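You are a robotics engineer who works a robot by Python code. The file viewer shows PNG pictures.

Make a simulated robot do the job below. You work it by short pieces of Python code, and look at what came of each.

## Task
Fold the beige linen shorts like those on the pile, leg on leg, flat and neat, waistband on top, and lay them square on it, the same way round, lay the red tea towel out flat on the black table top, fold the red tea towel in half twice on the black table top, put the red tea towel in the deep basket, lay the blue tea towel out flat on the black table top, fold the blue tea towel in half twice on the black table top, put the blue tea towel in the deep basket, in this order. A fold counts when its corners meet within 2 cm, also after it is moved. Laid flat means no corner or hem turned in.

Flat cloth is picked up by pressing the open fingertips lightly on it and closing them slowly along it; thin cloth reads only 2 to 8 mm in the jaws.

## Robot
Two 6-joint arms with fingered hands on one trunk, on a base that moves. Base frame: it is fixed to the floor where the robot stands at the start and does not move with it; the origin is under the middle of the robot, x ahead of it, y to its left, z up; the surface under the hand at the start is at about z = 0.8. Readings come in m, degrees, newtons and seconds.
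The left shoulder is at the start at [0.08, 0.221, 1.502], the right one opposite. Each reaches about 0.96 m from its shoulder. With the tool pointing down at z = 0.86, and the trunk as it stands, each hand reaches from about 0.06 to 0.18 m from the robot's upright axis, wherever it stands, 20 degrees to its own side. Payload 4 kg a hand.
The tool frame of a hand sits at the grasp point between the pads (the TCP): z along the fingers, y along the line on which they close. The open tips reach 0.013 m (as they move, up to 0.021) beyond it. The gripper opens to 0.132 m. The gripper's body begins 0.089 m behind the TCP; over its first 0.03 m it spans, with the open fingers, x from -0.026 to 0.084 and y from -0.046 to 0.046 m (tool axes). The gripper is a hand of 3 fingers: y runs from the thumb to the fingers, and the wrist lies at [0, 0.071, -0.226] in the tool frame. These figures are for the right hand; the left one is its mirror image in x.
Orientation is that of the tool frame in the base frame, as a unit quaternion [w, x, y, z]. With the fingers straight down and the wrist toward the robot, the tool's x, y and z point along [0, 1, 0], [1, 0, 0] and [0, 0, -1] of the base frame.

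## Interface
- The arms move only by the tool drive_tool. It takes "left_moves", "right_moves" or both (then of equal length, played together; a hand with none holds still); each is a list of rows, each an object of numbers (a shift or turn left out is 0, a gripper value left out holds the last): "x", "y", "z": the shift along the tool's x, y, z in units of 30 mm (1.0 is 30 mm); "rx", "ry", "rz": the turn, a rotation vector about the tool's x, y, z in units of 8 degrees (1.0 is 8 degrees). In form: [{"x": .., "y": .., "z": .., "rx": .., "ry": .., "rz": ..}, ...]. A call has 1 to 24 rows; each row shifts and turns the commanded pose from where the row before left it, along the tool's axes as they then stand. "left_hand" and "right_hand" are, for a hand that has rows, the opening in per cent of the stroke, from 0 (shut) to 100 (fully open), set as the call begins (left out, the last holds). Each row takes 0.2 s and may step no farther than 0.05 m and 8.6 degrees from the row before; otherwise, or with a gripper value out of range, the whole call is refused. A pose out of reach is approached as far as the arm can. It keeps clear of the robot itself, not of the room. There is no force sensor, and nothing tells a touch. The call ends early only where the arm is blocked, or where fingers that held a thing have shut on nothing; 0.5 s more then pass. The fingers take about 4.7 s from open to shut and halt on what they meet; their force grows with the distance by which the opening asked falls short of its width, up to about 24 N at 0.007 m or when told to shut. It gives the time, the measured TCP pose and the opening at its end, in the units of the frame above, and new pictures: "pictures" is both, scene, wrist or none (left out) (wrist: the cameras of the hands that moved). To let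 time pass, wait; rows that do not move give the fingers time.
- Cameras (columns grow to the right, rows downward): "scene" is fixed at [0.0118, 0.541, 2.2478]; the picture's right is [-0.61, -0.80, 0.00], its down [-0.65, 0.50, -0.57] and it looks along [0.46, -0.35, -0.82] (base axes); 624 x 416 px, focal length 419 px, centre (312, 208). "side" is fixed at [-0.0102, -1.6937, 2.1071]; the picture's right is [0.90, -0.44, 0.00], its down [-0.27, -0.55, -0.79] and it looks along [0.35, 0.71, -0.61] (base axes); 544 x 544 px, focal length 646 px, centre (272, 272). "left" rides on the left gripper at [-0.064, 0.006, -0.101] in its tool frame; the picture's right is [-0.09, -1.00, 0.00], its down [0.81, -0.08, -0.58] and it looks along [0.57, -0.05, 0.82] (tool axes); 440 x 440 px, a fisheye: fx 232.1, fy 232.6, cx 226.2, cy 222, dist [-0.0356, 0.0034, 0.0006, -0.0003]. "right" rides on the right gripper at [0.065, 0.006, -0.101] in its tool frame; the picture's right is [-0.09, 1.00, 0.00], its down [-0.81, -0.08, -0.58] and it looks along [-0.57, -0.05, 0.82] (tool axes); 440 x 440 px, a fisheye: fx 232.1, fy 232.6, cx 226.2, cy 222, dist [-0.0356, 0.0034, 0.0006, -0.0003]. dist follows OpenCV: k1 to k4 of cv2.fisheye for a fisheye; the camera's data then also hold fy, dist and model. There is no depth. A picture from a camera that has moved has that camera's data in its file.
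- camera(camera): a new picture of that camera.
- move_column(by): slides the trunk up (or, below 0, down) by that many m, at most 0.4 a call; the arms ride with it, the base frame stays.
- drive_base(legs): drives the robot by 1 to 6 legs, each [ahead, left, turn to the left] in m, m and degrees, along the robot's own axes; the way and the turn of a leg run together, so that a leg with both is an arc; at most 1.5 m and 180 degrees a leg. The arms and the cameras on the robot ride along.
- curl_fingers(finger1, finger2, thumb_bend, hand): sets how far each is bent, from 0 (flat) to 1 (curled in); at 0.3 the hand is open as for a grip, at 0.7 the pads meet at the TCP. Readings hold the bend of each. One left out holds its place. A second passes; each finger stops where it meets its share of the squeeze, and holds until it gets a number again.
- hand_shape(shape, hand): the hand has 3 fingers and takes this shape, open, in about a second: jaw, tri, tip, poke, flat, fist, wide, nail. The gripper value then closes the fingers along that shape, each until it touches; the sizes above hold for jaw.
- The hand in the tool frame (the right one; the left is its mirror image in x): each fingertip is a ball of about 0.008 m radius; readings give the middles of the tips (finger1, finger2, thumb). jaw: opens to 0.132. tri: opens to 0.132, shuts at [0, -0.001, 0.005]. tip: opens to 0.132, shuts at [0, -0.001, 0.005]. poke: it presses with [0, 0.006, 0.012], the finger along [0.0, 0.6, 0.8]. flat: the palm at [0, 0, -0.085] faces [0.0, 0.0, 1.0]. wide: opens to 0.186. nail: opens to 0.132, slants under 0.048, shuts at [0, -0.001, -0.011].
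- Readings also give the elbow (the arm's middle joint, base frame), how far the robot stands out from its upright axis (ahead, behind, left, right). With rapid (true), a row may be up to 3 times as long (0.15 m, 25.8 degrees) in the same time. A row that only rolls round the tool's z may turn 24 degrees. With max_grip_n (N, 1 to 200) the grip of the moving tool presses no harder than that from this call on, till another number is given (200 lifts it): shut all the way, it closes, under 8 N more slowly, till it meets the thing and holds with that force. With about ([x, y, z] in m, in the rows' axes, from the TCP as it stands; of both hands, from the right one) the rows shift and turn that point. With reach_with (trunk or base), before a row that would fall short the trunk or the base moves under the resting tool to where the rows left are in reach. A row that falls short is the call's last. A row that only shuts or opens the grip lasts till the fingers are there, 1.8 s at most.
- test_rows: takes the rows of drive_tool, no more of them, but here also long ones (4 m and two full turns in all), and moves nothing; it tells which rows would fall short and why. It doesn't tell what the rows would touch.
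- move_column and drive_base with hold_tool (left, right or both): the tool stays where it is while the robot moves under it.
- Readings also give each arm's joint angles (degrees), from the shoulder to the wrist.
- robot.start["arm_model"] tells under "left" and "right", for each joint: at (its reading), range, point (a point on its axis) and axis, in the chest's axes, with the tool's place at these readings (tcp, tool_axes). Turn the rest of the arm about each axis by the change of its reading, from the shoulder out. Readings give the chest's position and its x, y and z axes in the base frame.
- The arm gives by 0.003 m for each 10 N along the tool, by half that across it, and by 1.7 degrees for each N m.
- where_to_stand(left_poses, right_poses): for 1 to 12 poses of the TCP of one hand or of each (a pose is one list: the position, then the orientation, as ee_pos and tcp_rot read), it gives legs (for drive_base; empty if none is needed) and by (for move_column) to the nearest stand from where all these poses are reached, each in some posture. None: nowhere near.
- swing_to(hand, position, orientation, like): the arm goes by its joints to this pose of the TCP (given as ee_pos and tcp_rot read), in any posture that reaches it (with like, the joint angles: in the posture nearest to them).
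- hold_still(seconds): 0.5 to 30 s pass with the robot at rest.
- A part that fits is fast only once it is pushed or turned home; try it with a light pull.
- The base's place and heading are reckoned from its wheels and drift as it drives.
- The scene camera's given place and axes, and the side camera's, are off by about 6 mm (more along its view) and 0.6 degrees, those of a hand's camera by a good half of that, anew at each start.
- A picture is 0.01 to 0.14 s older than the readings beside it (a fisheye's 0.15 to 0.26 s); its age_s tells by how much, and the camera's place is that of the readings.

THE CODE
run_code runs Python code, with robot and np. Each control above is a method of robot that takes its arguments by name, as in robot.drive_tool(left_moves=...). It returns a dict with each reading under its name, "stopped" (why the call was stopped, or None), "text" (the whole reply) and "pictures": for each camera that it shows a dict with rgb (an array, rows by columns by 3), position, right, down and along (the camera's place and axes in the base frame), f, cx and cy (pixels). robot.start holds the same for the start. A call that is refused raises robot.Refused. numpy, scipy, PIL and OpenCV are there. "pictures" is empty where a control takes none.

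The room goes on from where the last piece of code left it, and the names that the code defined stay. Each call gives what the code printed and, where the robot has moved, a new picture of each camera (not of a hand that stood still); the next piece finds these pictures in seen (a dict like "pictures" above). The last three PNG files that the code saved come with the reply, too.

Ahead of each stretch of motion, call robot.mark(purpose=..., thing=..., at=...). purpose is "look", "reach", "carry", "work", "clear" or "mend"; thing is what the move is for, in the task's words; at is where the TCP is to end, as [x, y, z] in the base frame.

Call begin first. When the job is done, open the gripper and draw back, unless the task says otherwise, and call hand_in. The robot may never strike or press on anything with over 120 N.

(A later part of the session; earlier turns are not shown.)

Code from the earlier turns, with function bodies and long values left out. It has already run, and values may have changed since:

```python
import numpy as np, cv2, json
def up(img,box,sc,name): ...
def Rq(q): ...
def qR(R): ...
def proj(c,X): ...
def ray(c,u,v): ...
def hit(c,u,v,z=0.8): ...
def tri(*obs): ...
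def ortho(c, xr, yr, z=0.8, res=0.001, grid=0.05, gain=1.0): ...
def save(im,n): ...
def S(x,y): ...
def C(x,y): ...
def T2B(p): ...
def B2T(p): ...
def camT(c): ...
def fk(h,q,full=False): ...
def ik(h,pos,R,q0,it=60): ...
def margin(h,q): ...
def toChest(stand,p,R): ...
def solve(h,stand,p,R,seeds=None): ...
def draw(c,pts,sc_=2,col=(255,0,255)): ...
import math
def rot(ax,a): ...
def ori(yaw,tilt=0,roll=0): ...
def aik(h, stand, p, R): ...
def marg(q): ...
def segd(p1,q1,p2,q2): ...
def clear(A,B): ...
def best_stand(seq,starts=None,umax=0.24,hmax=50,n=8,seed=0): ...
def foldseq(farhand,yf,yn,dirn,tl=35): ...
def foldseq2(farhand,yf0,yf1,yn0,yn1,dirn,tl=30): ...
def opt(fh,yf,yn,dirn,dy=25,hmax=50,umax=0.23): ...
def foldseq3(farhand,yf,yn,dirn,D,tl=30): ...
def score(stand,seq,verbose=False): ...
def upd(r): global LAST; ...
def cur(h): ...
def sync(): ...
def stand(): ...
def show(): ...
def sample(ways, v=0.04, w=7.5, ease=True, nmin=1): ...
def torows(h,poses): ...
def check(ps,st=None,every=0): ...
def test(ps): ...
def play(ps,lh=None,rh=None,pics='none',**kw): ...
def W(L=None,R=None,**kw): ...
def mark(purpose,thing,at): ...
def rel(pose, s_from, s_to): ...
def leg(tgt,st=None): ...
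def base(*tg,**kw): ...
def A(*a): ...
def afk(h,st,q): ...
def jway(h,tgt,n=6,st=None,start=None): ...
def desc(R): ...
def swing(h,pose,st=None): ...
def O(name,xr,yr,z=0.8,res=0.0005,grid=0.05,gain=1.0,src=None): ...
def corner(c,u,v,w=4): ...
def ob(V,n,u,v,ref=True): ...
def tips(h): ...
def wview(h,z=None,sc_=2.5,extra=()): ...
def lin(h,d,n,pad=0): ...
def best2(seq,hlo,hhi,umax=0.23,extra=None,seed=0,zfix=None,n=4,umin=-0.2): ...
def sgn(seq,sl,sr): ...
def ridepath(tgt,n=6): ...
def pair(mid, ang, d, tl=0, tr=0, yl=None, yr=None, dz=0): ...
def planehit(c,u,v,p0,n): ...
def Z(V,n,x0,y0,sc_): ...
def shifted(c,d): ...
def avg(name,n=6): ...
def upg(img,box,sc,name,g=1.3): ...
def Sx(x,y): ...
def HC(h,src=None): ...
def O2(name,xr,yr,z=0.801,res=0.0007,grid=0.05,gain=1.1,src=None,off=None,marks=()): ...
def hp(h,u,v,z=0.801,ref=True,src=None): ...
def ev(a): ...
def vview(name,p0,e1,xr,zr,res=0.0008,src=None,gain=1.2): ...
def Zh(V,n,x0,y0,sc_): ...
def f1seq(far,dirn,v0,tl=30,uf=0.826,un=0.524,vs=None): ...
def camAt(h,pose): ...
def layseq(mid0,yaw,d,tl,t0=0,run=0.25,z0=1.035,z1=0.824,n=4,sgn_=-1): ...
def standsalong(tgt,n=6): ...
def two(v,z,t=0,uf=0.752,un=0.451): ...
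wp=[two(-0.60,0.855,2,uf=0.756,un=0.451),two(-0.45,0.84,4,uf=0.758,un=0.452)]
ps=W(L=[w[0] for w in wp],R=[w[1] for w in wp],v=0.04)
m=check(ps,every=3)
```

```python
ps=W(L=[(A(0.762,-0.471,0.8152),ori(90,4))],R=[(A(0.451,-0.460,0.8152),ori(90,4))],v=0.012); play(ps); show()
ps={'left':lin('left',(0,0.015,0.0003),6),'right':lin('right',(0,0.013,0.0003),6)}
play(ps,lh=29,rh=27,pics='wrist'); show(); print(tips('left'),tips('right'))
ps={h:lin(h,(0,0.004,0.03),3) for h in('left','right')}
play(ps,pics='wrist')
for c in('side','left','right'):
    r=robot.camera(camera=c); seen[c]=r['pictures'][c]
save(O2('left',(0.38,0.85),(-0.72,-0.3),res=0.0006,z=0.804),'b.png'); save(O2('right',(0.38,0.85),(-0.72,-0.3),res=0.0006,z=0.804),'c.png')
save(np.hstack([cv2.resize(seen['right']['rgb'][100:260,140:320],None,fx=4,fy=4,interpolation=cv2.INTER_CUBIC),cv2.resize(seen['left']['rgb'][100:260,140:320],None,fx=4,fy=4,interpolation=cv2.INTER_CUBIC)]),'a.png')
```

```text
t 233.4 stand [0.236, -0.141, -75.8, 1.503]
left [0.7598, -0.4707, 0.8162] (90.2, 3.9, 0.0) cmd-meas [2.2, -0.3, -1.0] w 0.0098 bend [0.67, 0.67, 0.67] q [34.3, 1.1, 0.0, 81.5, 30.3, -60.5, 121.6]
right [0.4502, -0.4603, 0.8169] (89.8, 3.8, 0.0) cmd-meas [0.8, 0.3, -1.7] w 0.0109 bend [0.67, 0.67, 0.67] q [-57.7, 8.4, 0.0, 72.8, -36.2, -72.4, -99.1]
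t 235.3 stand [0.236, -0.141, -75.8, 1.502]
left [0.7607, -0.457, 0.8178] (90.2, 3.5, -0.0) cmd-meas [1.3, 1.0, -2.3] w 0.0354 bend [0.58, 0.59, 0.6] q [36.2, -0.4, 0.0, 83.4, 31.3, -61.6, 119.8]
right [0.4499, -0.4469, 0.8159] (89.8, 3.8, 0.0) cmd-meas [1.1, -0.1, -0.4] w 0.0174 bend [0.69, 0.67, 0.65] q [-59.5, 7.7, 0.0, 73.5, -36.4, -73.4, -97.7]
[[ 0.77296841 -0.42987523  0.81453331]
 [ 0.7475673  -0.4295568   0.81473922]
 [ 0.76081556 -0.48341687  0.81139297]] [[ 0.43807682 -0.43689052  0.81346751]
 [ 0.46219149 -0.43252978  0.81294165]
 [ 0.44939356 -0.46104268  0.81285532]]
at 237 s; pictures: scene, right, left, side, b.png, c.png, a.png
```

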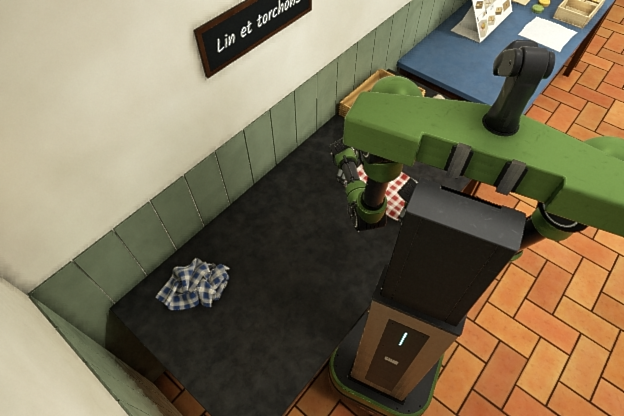

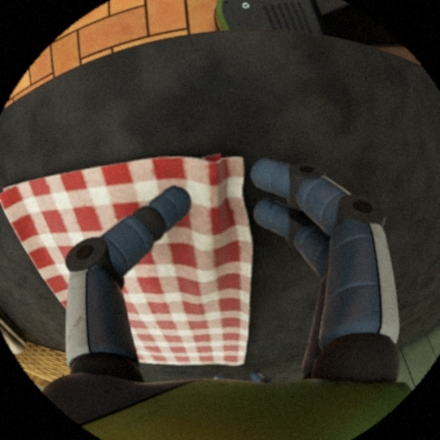

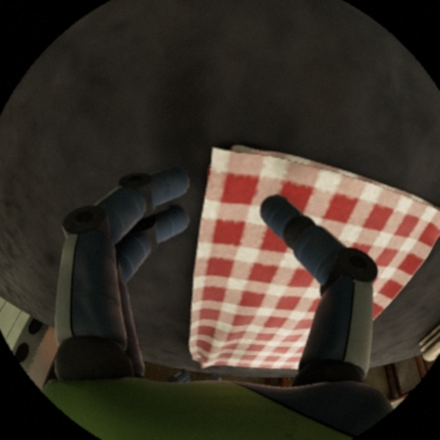

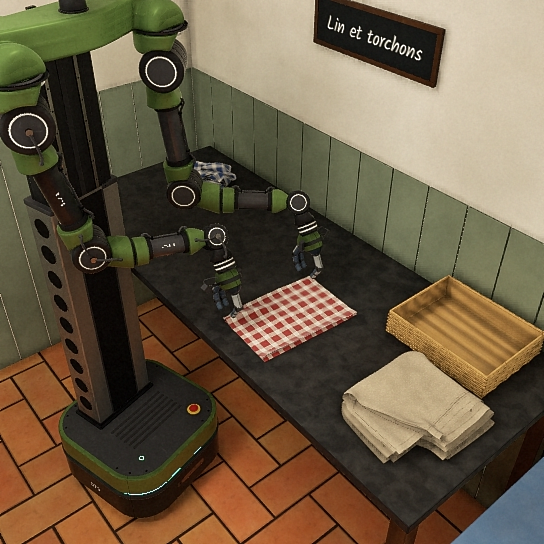

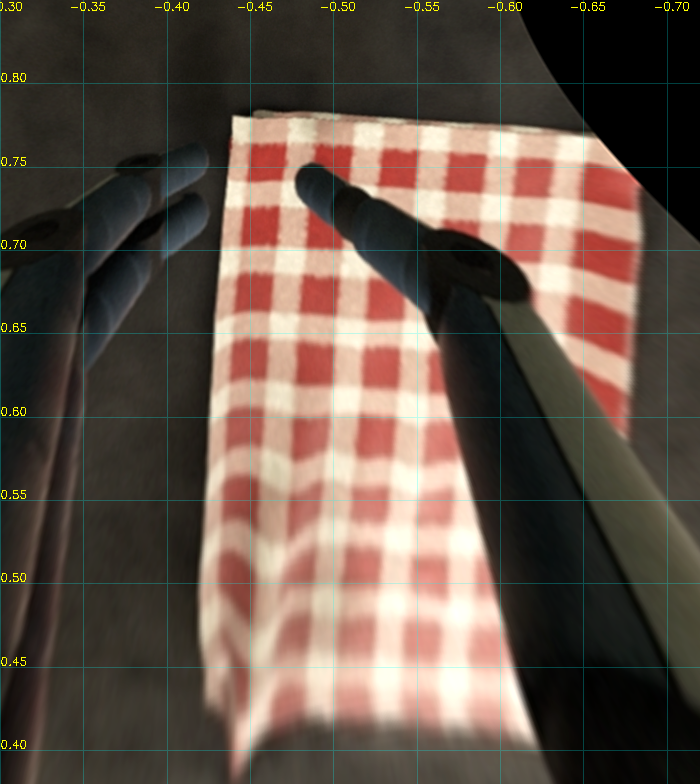

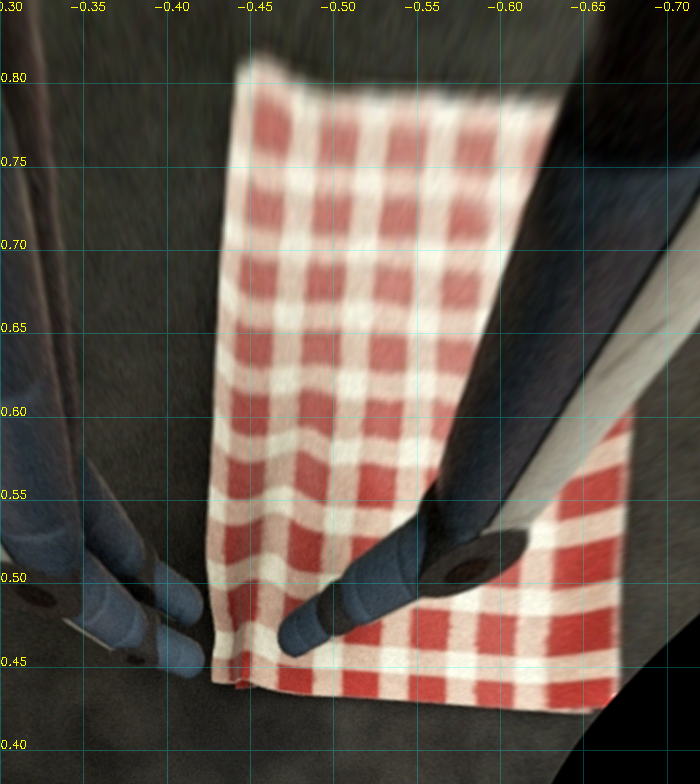

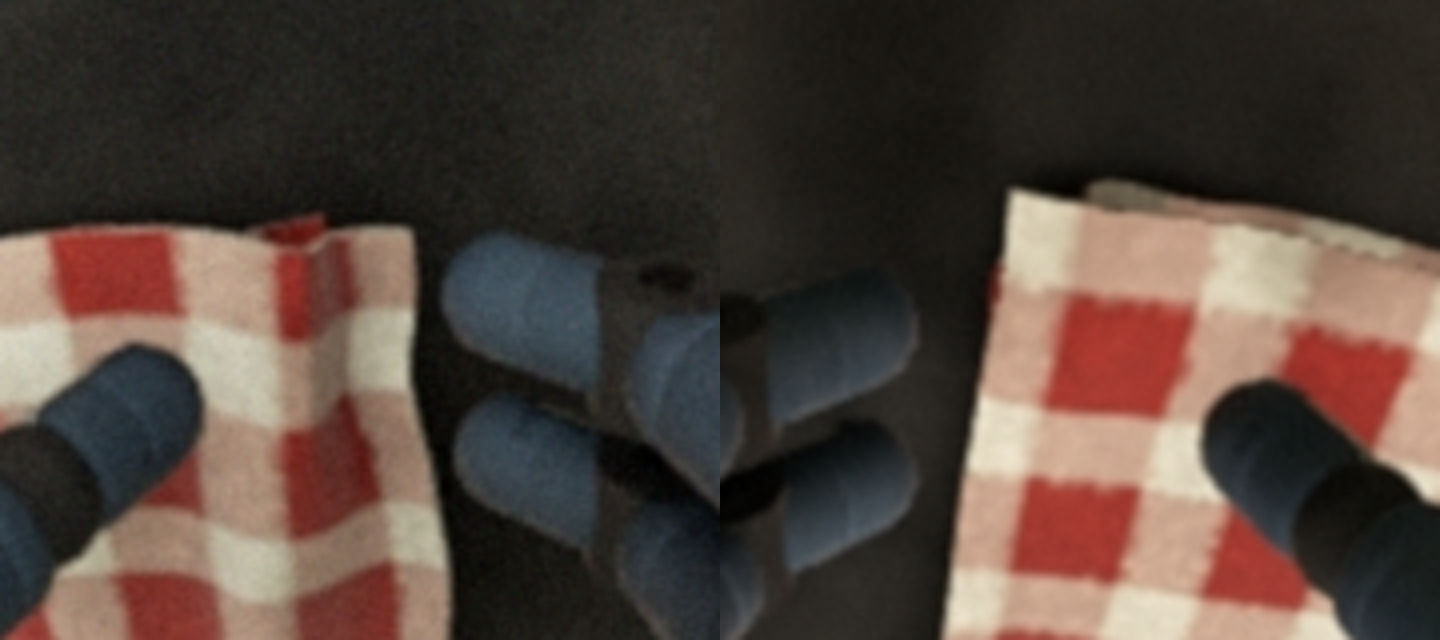

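```python
acc={}
for c in('right','left','side'):
    ims=[robot.camera(camera=c)['pictures'][c]['rgb'].astype(float) for i in range(4)]
    acc[c]=np.mean(ims,0).astype(np.uint8)
upg(acc['right'],(170,135,270,235),10,'a.png'); upg(acc['left'],(170,320,270,385),10,'b.png'); up(acc['side'],(210,295,280,365),12,'c.png'); show()
```

```text
t 236.6 stand [0.236, -0.141, -75.8, 1.502]
left [0.7601, -0.4521, 0.8452] (90.2, 3.9, 0.0) cmd-meas [1.9, 0.1, 0.3] w 0.0378 bend [0.58, 0.59, 0.58] q [36.5, -1.7, 0.0, 89.6, 29.8, -66.1, 122.4]
right [0.4503, -0.4428, 0.8453] (89.8, 3.8, 0.0) cmd-meas [0.7, -0.2, 0.2] w 0.036 bend [0.6, 0.6, 0.59] q [-60.0, 6.5, 0.0, 80.1, -35.6, -78.0, -100.5]
at 237 s; pictures: a.png, b.png, c.png
```

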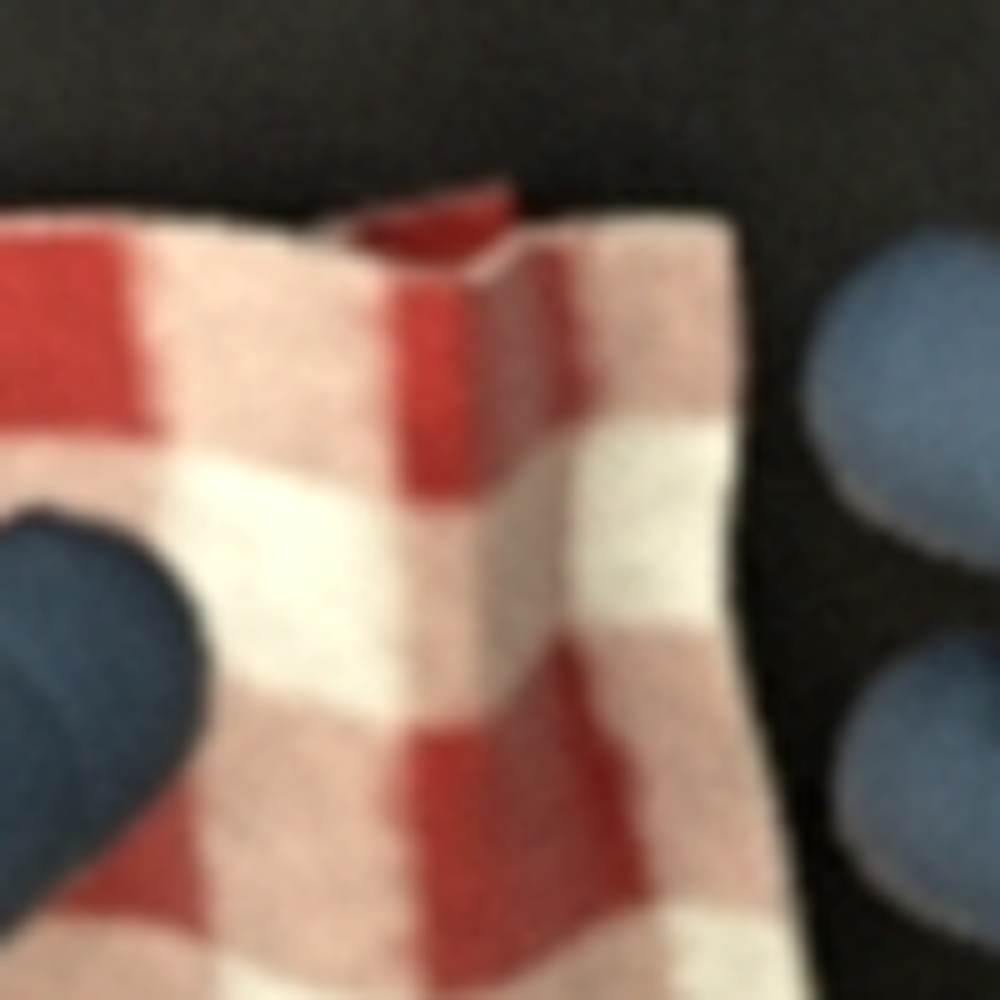

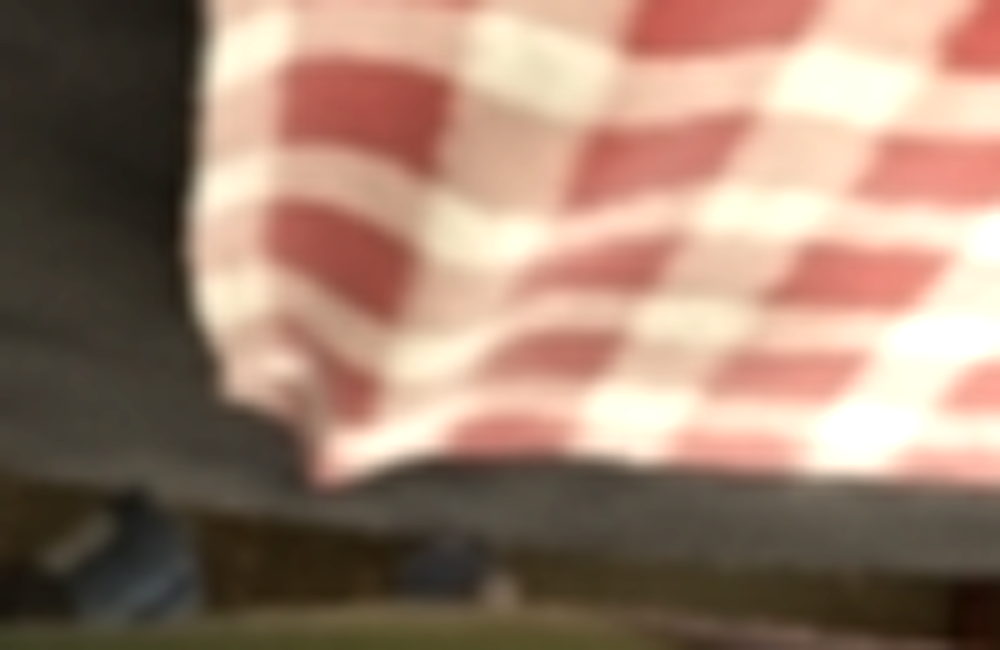

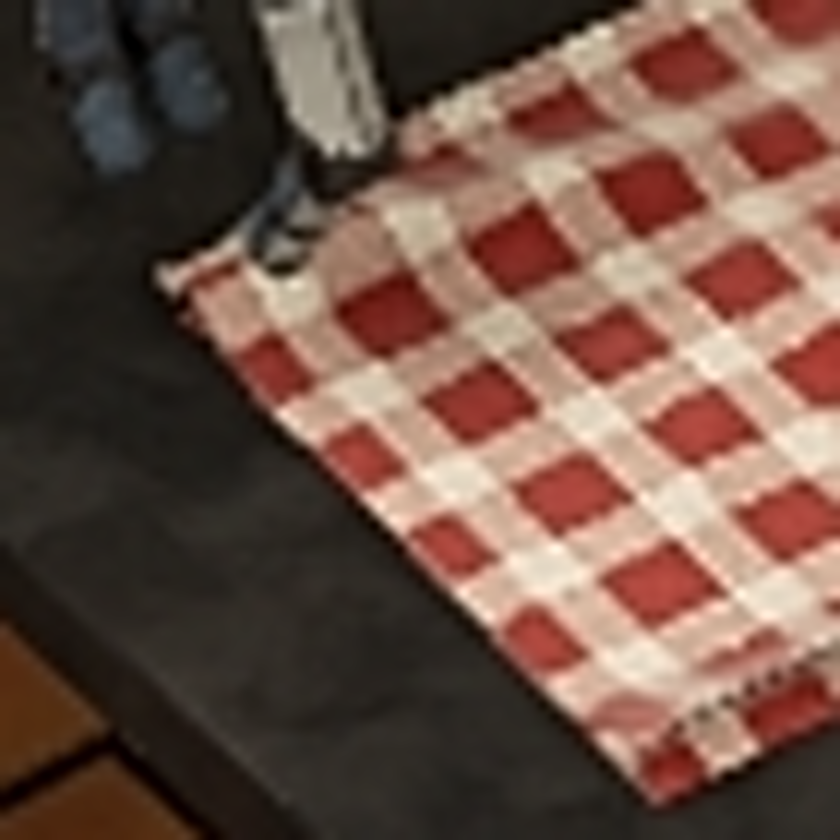

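```python
mark('mend','red tea towel',(0.456,-0.475,0.817))
ps=W(R=[(A(0.455,-0.485,0.835),ori(90,4.5)),(A(0.456,-0.503,0.8178),ori(90,4.5))],v=0.02); play(ps); show(); print(tips('right'))
```

```text
t 238.0 stand [0.236, -0.141, -75.8, 1.502]
left [0.7601, -0.452, 0.8453] (90.2, 3.9, 0.0) cmd-meas [1.9, -0.0, 0.2] w 0.0378 bend [0.58, 0.59, 0.58] q [36.5, -1.7, 0.0, 89.6, 29.8, -66.2, 122.4]
right [0.4551, -0.5033, 0.8179] (89.8, 4.5, 0.1) cmd-meas [0.9, 0.3, -0.1] w 0.0363 bend [0.59, 0.59, 0.59] q [-52.3, 11.8, 0.0, 68.7, -35.0, -68.8, -103.6]
[[ 0.44274877 -0.47714669  0.81506153]
 [ 0.46714544 -0.47786713  0.81427191]
 [ 0.45478233 -0.52787525  0.8116488 ]]
at 238 s; pictures: scene, right, side
```

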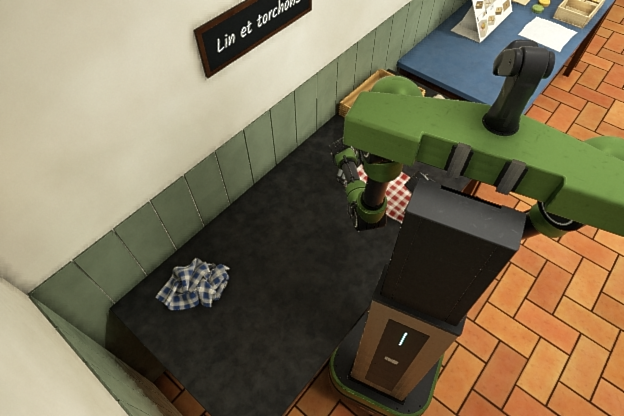

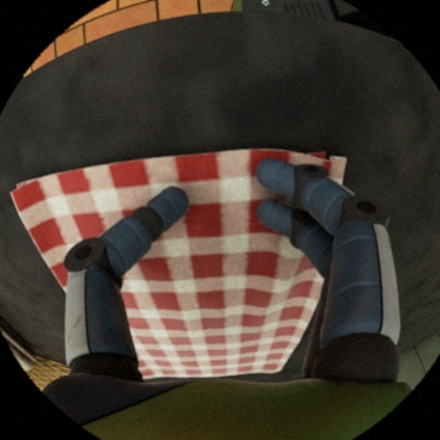

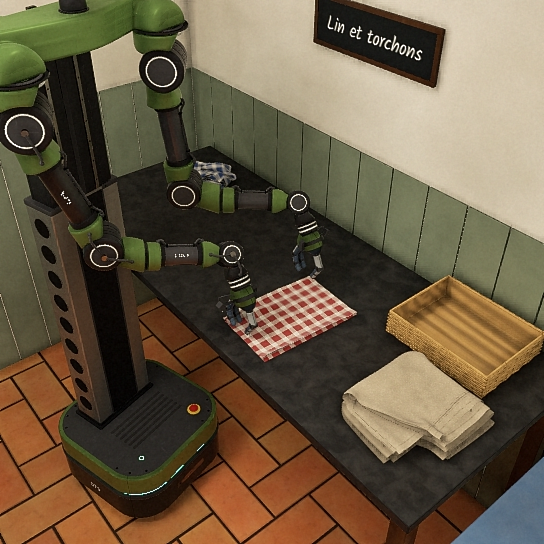

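```python
p0=A(0.456,-0.503,0.8165)
rows_=[(p0,ori(90,4.5))]
for i in range(1,11):
    s=i/10; spc=0.052+0.054*s; t=math.degrees(0.0038/spc)
    rows_.append((A(0.456,-0.503+0.024*s,0.8163),ori(90,t)))
play({'right':rows_[:1]}); 
play({'right':rows_[1:]},rh=68,pics='wrist'); show(); print(tips('right'))
play({'right':lin('right',(0,0.002,0.03),3)},pics='wrist')
r=robot.camera(camera='right'); seen['right']=r['pictures']['right']
save(O2('right',(0.38,0.85),(-0.72,-0.3),res=0.0006,z=0.804),'c.png'); upg(seen['right']['rgb'],(190,125,330,245),7,'a.png')
```

```text
t 241.2 stand [0.236, -0.141, -75.8, 1.502]
left [0.7601, -0.452, 0.8452] (90.2, 4.0, 0.0) cmd-meas [1.9, -0.0, 0.3] w 0.0378 bend [0.58, 0.59, 0.58] q [36.5, -1.7, 0.0, 89.6, 29.8, -66.2, 122.4]
right [0.4548, -0.4794, 0.8162] (89.8, 2.2, -0.1) cmd-meas [1.2, 0.4, 0.1] w 0.0456 bend [0.59, 0.6, 0.54] q [-56.3, 9.8, 0.0, 70.6, -37.9, -70.6, -99.3]
[[ 0.44248435 -0.45334199  0.81225734]
 [ 0.46578393 -0.45342726  0.81240657]
 [ 0.45467407 -0.51465594  0.81035477]]
at 242 s; pictures: scene, right, side, c.png, a.png
```

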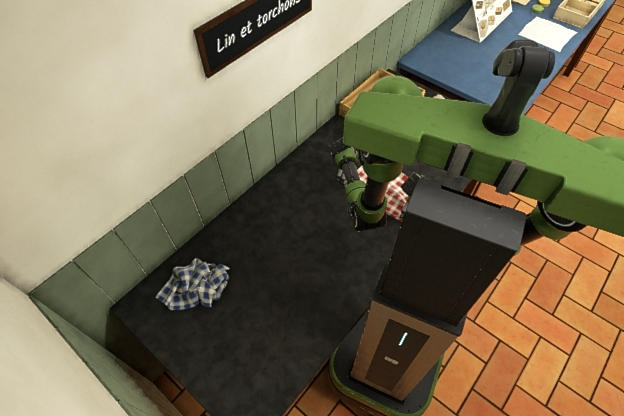

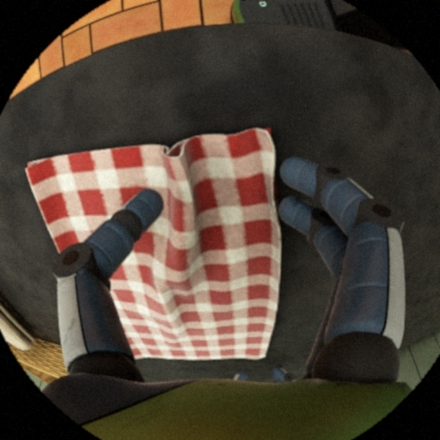

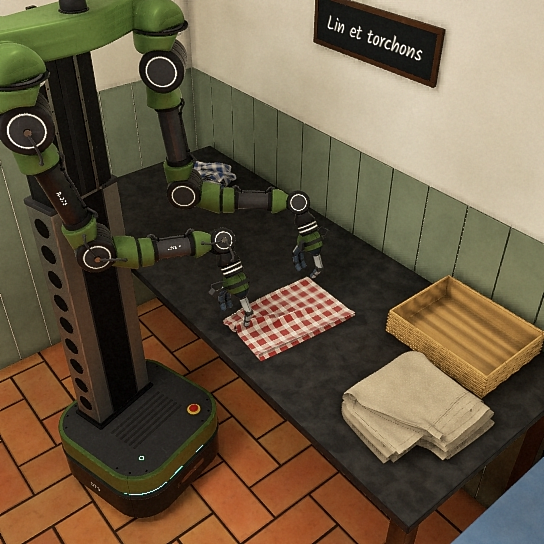

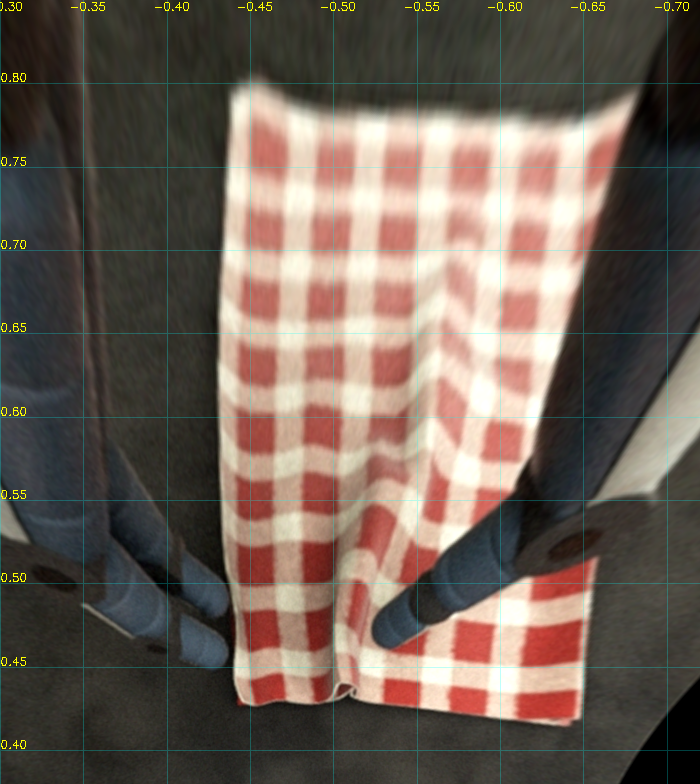

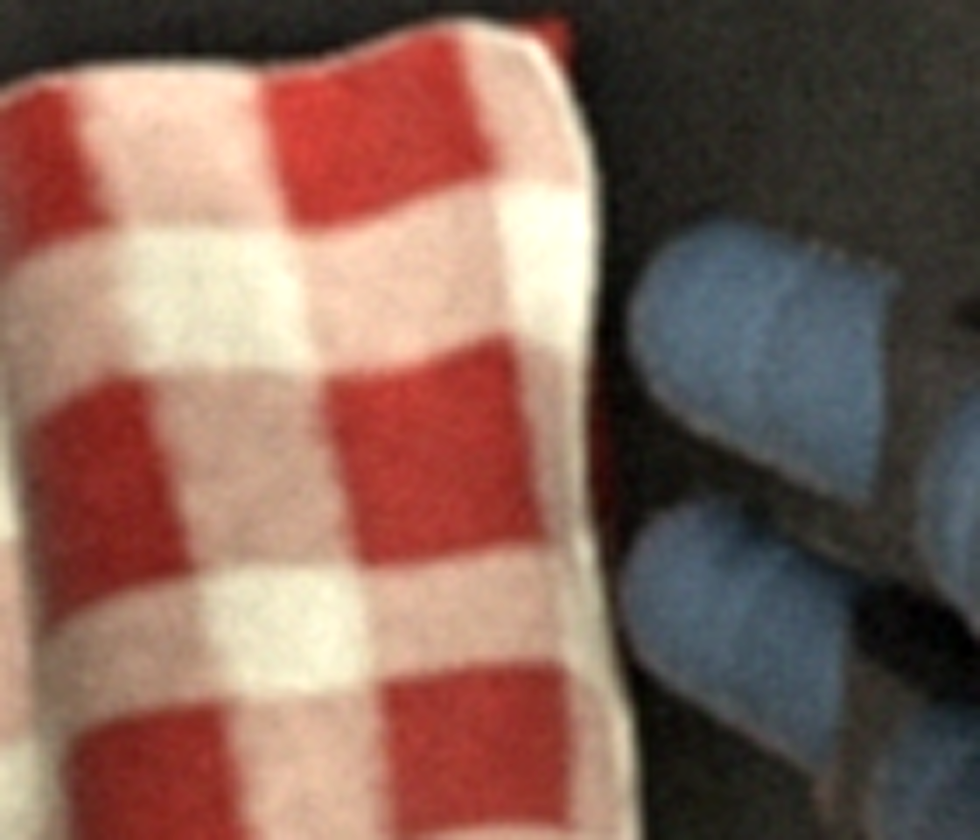

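```python
def f2seq(um,vl,vr,yaw=180,extra=True,ut=None,tl=-30):
    ut=ut or um+0.11
    def pr(u,z,t=0,a=vl,b=vr,y=yaw): return ((A(u,a,z),ori(y,t)),(A(u,b,z),ori(y,t)))
    s=[pr(um,0.816),pr(ut,0.99),pr(ut-0.21,0.826,tl)]
    if extra: s=[pr(0.45,0.816,0,-0.45,-0.635,yaw-15)]+s
    return s
for yaw,ut,tl in((178,0.71,-30),(178,0.76,-30),(178,0.80,-30),(178,0.76,-20)):
    seq=f2seq(0.605,-0.455,-0.655,yaw,ut=ut,tl=tl)
    b=best2(seq,-10,60,umax=0.22,extra=sgn(seq,1,-1),n=3,zfix=1.502); print(yaw,ut,tl,b); score(b[0],seq,True)
```

```text
178 0.71 -30 ((0.111, -0.862, 33.7, 1.502), 15.5)
{'left': [-2.0, 2.0, 80.0, 35.0, -58.0, 118.0], 'right': [-44.0, 3.0, 78.0, -40.0, -86.0, -80.0]} clr 0.039
{'left': [-13.0, 25.0, 47.0, 24.0, -37.0, 143.0], 'right': [-23.0, 7.0, 73.0, -38.0, -62.0, -109.0]} clr 0.069
{'left': [-17.0, 39.0, 54.0, 15.0, -56.0, 157.0], 'right': [-12.0, 17.0, 90.0, -29.0, -79.0, -133.0]} clr 0.071
{'left': [1.0, -5.0, 77.0, 80.0, -34.0, 88.0], 'right': [-52.0, -0.0, 72.0, -71.0, -82.0, -73.0]} clr 0.051
178 0.76 -30 ((0.106, -0.857, 25.1, 1.502), 14.7)
{'left': [8.0, -3.0, 85.0, 35.0, -59.0, 118.0], 'right': [-50.0, 8.0, 72.0, -40.0, -84.0, -82.0]} clr 0.037
{'left': [-4.0, 18.0, 58.0, 22.0, -41.0, 145.0], 'right': [-30.0, 13.0, 65.0, -38.0, -60.0, -109.0]} clr 0.069
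{'left': [-9.0, 43.0, 47.0, 14.0, -52.0, 157.0], 'right': [-17.0, 28.0, 72.0, -28.0, -71.0, -134.0]} clr 0.073
{'left': [6.0, -3.0, 75.0, 80.0, -31.0, 89.0], 'right': [-50.0, 5.0, 65.0, -74.0, -71.0, -76.0]} clr 0.057
178 0.8 -30 ((0.199, -0.834, 39.7, 1.502), 13.6)
{'left': [-5.0, -9.0, 90.0, 35.0, -60.0, 116.0], 'right': [-54.0, -6.0, 88.0, -37.0, -97.0, -69.0]} clr 0.034
{'left': [-19.0, 11.0, 68.0, 21.0, -44.0, 146.0], 'right': [-27.0, -7.0, 89.0, -39.0, -70.0, -102.0]} clr 0.068
{'left': [-25.0, 43.0, 45.0, 14.0, -51.0, 158.0], 'right': [-3.0, 10.0, 98.0, -27.0, -79.0, -137.0]} clr 0.074
{'left': [-11.0, -3.0, 75.0, 80.0, -29.0, 89.0], 'right': [-48.0, -8.0, 80.0, -71.0, -84.0, -73.0]} clr 0.059
178 0.76 -20 ((0.106, -0.857, 25.1, 1.502), 14.7)
{'left': [8.0, -3.0, 85.0, 35.0, -59.0, 118.0], 'right': [-50.0, 8.0, 72.0, -40.0, -84.0, -82.0]} clr 0.037
{'left': [-4.0, 18.0, 58.0, 22.0, -41.0, 145.0], 'right': [-30.0, 13.0, 65.0, -38.0, -60.0, -109.0]} clr 0.069
{'left': [-9.0, 43.0, 47.0, 14.0, -52.0, 157.0], 'right': [-17.0, 28.0, 72.0, -28.0, -71.0, -134.0]} clr 0.073
{'left': [3.0, -0.0, 77.0, 54.0, -33.0, 115.0], 'right': [-45.0, 5.0, 71.0, -63.0, -68.0, -86.0]} clr 0.059
at 242 s; pictures: none, as the robot has not moved
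```

```python
S8=(0.11,-0.86,28,1.502)
ridepath(S8,8); print(leg(S8))
seq=f2seq(0.605,-0.455,-0.655,178,ut=0.75); print(score(S8,seq,True))
```

```text
[0.24, -0.14, -75.8, 1.5] [[0.762, -0.452, 0.846], [0.456, -0.477, 0.846]]
[0.15, -0.2, -62.82, 1.5] [[0.732, -0.386, 0.846], [0.44, -0.479, 0.846]]
[0.08, -0.28, -49.85, 1.5] [[0.688, -0.327, 0.846], [0.424, -0.484, 0.846]]
[0.03, -0.37, -36.88, 1.5] [[0.632, -0.281, 0.846], [0.41, -0.492, 0.846]]
[-0.0, -0.47, -23.9, 1.5] [[0.568, -0.248, 0.846], [0.398, -0.504, 0.846]]
[-0.01, -0.57, -10.92, 1.5] [[0.497, -0.23, 0.846], [0.39, -0.518, 0.846]]
[0.01, -0.68, 2.05, 1.5] [[0.424, -0.229, 0.846], [0.384, -0.533, 0.846]]
[0.05, -0.77, 15.03, 1.5] [[0.353, -0.244, 0.846], [0.382, -0.549, 0.846]]
[0.11, -0.86, 28.0, 1.5] [[0.287, -0.275, 0.846], [0.384, -0.566, 0.846]]
[0.2033, -0.8156, 103.8]
{'left': [5.0, -2.0, 84.0, 35.0, -59.0, 118.0], 'right': [-49.0, 6.0, 74.0, -40.0, -85.0, -81.0]} clr 0.037
{'left': [-7.0, 20.0, 55.0, 23.0, -40.0, 144.0], 'right': [-28.0, 11.0, 68.0, -38.0, -61.0, -109.0]} clr 0.069
{'left': [-12.0, 42.0, 47.0, 15.0, -52.0, 157.0], 'right': [-15.0, 25.0, 77.0, -28.0, -74.0, -134.0]} clr 0.072
{'left': [4.0, -3.0, 75.0, 80.0, -32.0, 88.0], 'right': [-50.0, 3.0, 68.0, -73.0, -74.0, -75.0]} clr 0.055
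14.862177467971216
at 242 s; pictures: none, as the robot has not moved
```

```python
mark('reach','red tea towel',(0.475,-0.457,0.817))
ps={h:lin(h,(0,0,0.022),2) for h in('left','right')}
play(ps,lh=30,rh=30)
r=base(S8); show()
for c in('side','left','right'):
    r=robot.camera(camera=c); seen[c]=r['pictures'][c]
save(O2('right',(0.30,0.85),(-0.80,-0.3),res=0.0007,z=0.804),'c.png'); save(O2('scene',(0.30,0.85),(-0.80,-0.3),res=0.0007,z=0.804),'b.png')
```

```text
legs [[0.2033, -0.8156, 103.8]] -> [0.123, -0.864, 27.3, 1.502]
t 249.0 stand [0.123, -0.864, 27.3, 1.502]
left [0.3087, -0.2854, 0.8676] (-166.9, 3.9, 0.0) cmd-meas [0.0, 0.0, 0.0] w 0.0394 bend [0.58, 0.58, 0.58] q [36.6, -1.9, 0.0, 93.7, 29.1, -69.5, 124.4]
right [0.4004, -0.5785, 0.8683] (-167.3, 2.2, -0.1) cmd-meas [0.0, 0.0, 0.0] w 0.0384 bend [0.58, 0.58, 0.58] q [-56.7, 7.9, 0.0, 81.9, -36.3, -78.3, -104.9]
at 249 s; pictures: scene, right, left, side, c.png, b.png
```

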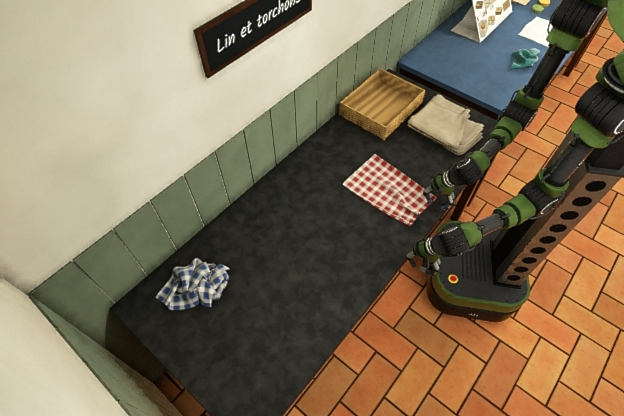

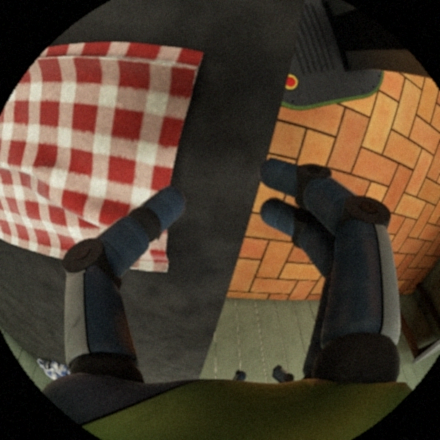

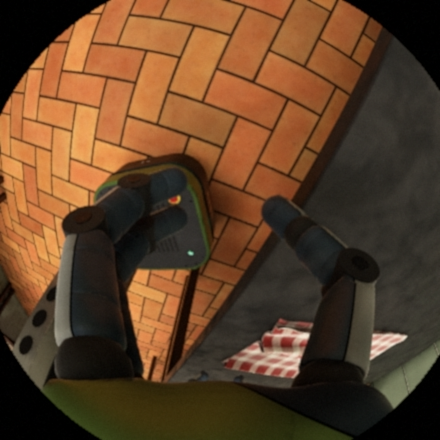

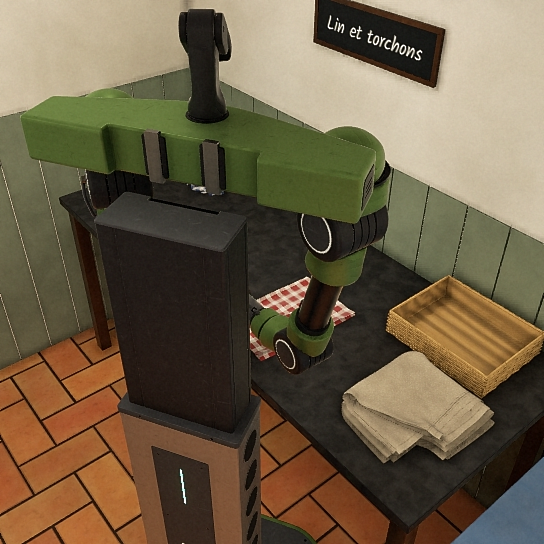

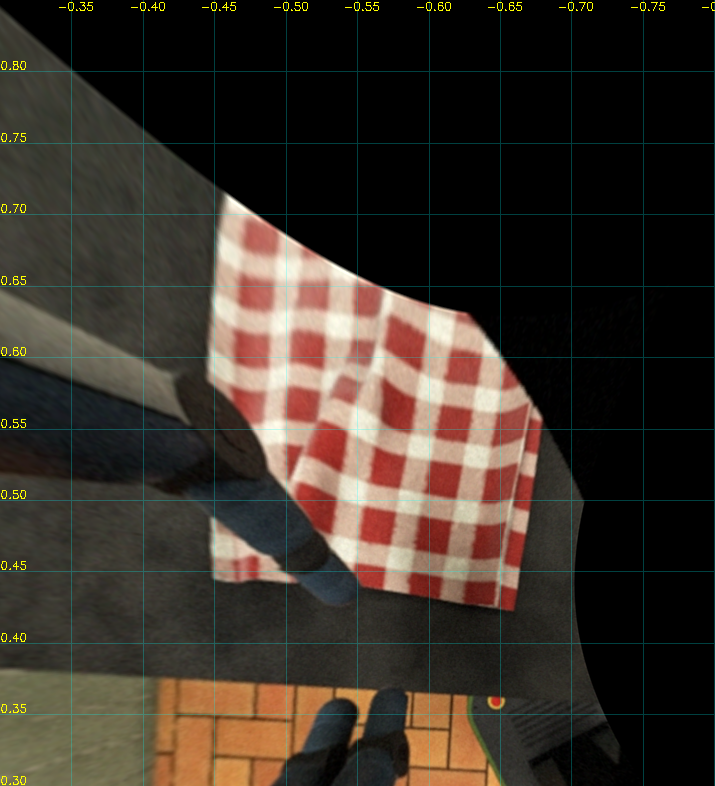

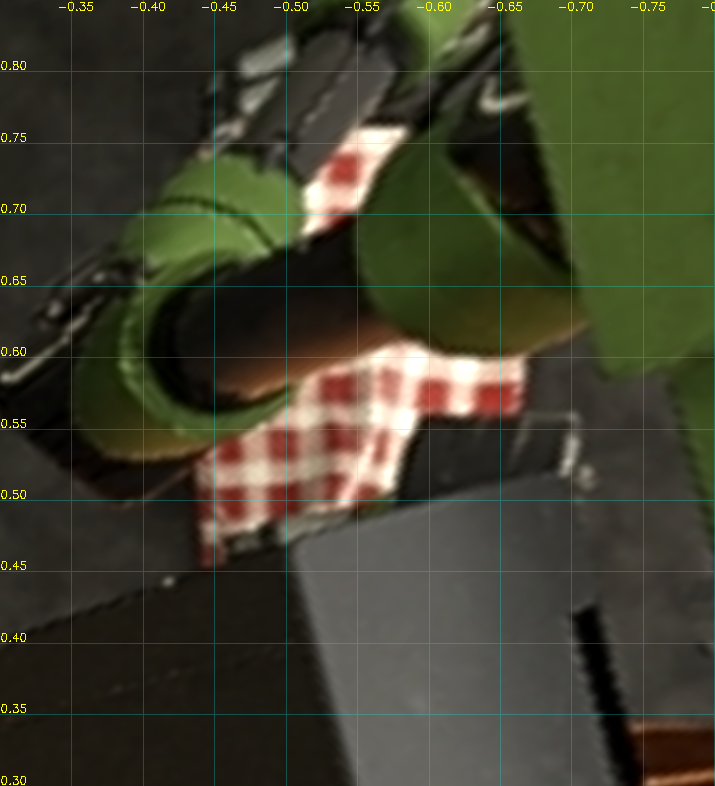

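```python
ps=W(L=[(A(0.482,-0.467,0.842),ori(176))],R=[(A(0.466,-0.649,0.842),ori(174))],v=0.04)
m=check(ps,every=2)
if m[0]>5 and m[1]>0.02:
    play(ps,pics='wrist'); show()
    for c in('scene','left','right'):
        r=robot.camera(camera=c); seen[c]=r['pictures'][c]
    mk=list(tips('left'))+list(tips('right'))
    save(O2('left',(0.35,0.85),(-0.75,-0.35),res=0.0006,z=0.804,marks=mk),'b.png'); save(O2('right',(0.35,0.85),(-0.75,-0.35),res=0.0006,z=0.804,marks=mk),'c.png')
```

```text
0 {'left': [34.0, -3.0, 94.0, 29.0, -69.0, 125.0], 'right': [-56.0, 7.0, 82.0, -36.0, -79.0, -104.0]} 0.085
2 {'left': [24.0, -5.0, 95.0, 28.0, -64.0, 129.0], 'right': [-54.0, 5.0, 83.0, -38.0, -80.0, -100.0]} 0.076
4 {'left': [12.0, -5.0, 93.0, 27.0, -59.0, 134.0], 'right': [-51.0, 4.0, 83.0, -39.0, -80.0, -97.0]} 0.058
6 {'left': [2.0, -4.0, 90.0, 25.0, -55.0, 138.0], 'right': [-49.0, 2.0, 83.0, -40.0, -81.0, -94.0]} 0.037
7 {'left': [1.0, -3.0, 89.0, 25.0, -54.0, 139.0], 'right': [-48.0, 2.0, 83.0, -40.0, -81.0, -94.0]} 0.032
rows 8 margin (32.8, 'left', 7, [1.0, -3.0, 89.0, 25.0, -54.0, 139.0]) clear (0.032, 7) jump 6 minj4 82
t 251.6 stand [0.123, -0.864, 27.3, 1.502]
left [0.4826, -0.4682, 0.8422] (176.2, 0.1, -0.2) cmd-meas [-0.6, 1.2, -0.2] w 0.0394 bend [0.58, 0.58, 0.58] q [0.2, -2.6, 0.0, 89.4, 24.1, -53.6, 140.1]
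right [0.4668, -0.6498, 0.8423] (174.0, 0.1, 0.1) cmd-meas [-0.8, 0.8, -0.3] w 0.0384 bend [0.58, 0.58, 0.58] q [-47.8, 2.6, 0.0, 83.5, -39.9, -81.2, -94.5]
at 252 s; pictures: scene, right, left, side, b.png, c.png
```

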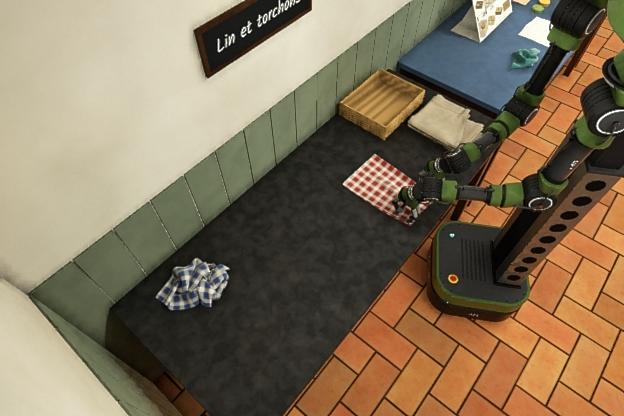

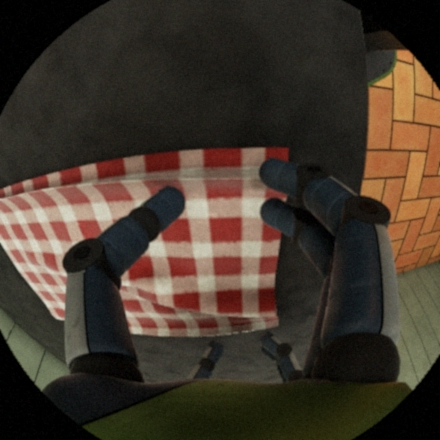

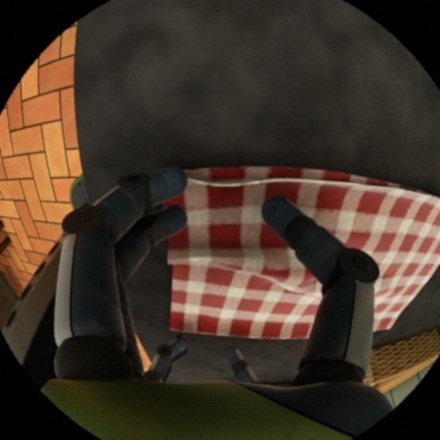

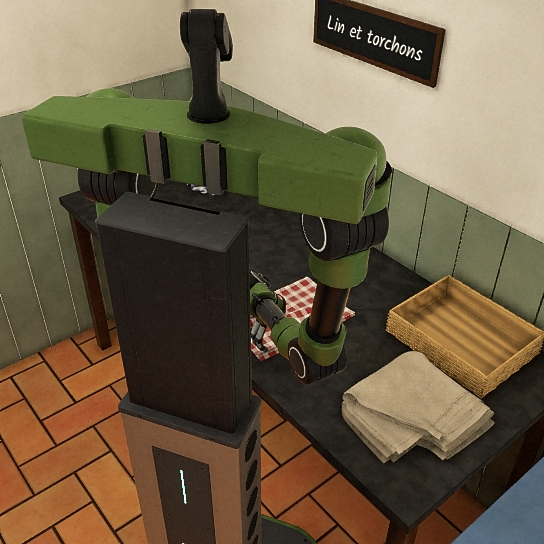

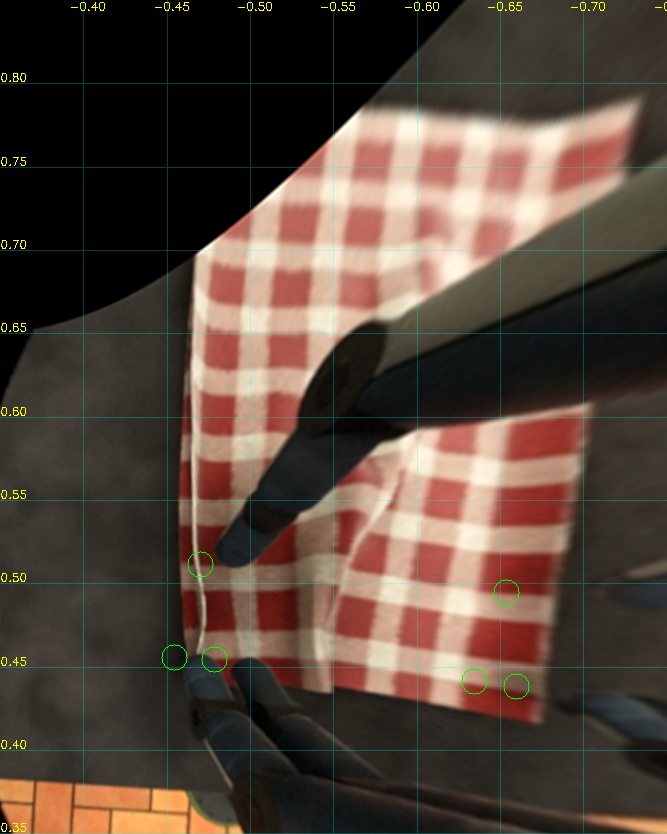

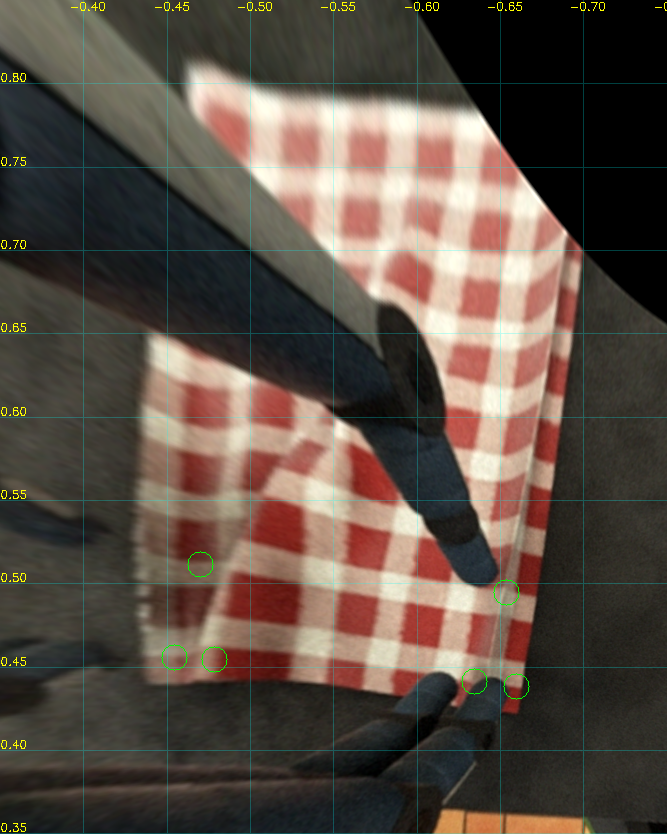

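```python
mark('mend','red tea towel',(0.484,-0.43,0.8153))
wL=[(A(0.484,-0.492,0.835),ori(178)),(A(0.484,-0.493,0.8153),ori(178))]
wR=[(A(0.470,-0.643,0.835),ori(174,0,-11)),(A(0.470,-0.642,0.8162),ori(174,0,-11))]
ps=W(L=wL,R=wR,v=0.015); m=check(ps,every=2); test(ps)
```

```text
0 {'left': [-0.0, -4.0, 90.0, 24.0, -53.0, 141.0], 'right': [-48.0, 1.0, 84.0, -40.0, -79.0, -93.0]} 0.033
2 {'left': [-4.0, -4.0, 89.0, 21.0, -50.0, 145.0], 'right': [-47.0, -3.0, 86.0, -40.0, -70.0, -86.0]} 0.046
4 {'left': [-4.0, -4.0, 86.0, 22.0, -47.0, 144.0], 'right': [-47.0, -2.0, 83.0, -40.0, -68.0, -85.0]} 0.046
rows 5 margin (26.6, 'left', 2, [-4.0, -4.0, 89.0, 21.0, -50.0, 145.0]) clear (0.033, 0) jump 5 minj4 83
every row is in reach
left fingertips at the last pose, as now bent (base frame): [[0.551, -0.37, 0.81], [0.555, -0.393, 0.809], [0.609, -0.371, 0.811]]
right fingertips at the last pose, as now bent (base frame): [[0.574, -0.538, 0.809], [0.571, -0.515, 0.814], [0.627, -0.52, 0.812]]
at 252 s; pictures: scene, side
```

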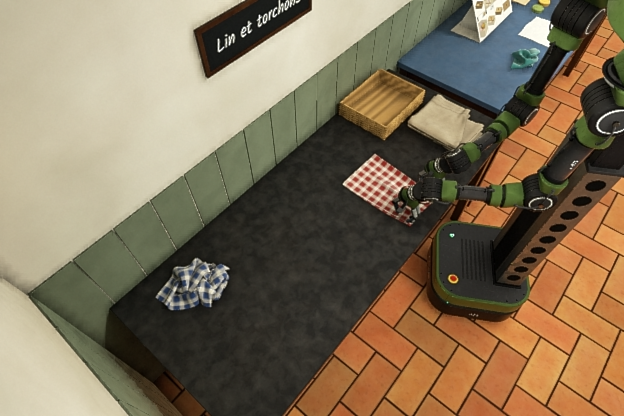

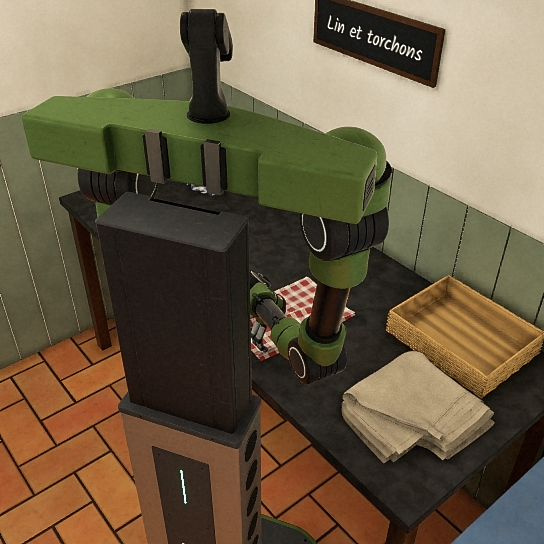

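```python
play(ps); show()
ps={'left':lin('left',(0.001,0.018,0),4),'right':lin('right',(-0.001,-0.024,0),4)}
play(ps,pics='wrist'); show()
for c in('left','right'):
    r=robot.camera(camera=c); seen[c]=r['pictures'][c]
mk=list(tips('left'))+list(tips('right')); print(np.round(mk,4))
save(O2('left',(0.35,0.85),(-0.75,-0.35),res=0.0006,z=0.804,marks=mk),'b.png'); save(O2('right',(0.35,0.85),(-0.75,-0.35),res=0.0006,z=0.804,marks=mk),'c.png')
```

```text
t 253.9 stand [0.123, -0.864, 27.3, 1.502]
left [0.4848, -0.4941, 0.8159] (177.8, 0.3, -0.2) cmd-meas [-0.8, 1.1, -0.6] w 0.0397 bend [0.58, 0.58, 0.58] q [-4.1, -3.2, 0.0, 85.5, 21.5, -47.4, 144.9]
right [0.4707, -0.6425, 0.8174] (174.1, 0.1, -10.7) cmd-meas [-0.7, 0.5, -1.2] w 0.0387 bend [0.58, 0.58, 0.58] q [-46.4, -1.6, 0.0, 83.3, -40.6, -68.7, -85.6]
t 255.3 stand [0.123, -0.864, 27.3, 1.502]
left [0.4852, -0.4757, 0.8158] (177.8, 0.4, -0.1) cmd-meas [-0.2, 0.7, -0.5] w 0.041 bend [0.58, 0.58, 0.58] q [-1.4, -1.9, 0.0, 84.2, 23.4, -48.4, 141.6]
right [0.4697, -0.6654, 0.8173] (174.0, 0.2, -10.9) cmd-meas [-0.7, -0.6, -1.1] w 0.0395 bend [0.57, 0.58, 0.58] q [-45.4, -5.1, 0.0, 86.9, -40.3, -68.1, -86.5]
[[ 0.4579 -0.4624  0.8113]
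 [ 0.4566 -0.4866  0.8111]
 [ 0.5145 -0.477   0.8109]
 [ 0.4396 -0.6732  0.81  ]
 [ 0.4444 -0.6492  0.815 ]
 [ 0.4979 -0.6682  0.8131]]
at 255 s; pictures: scene, right, left, side, b.png, c.png
```

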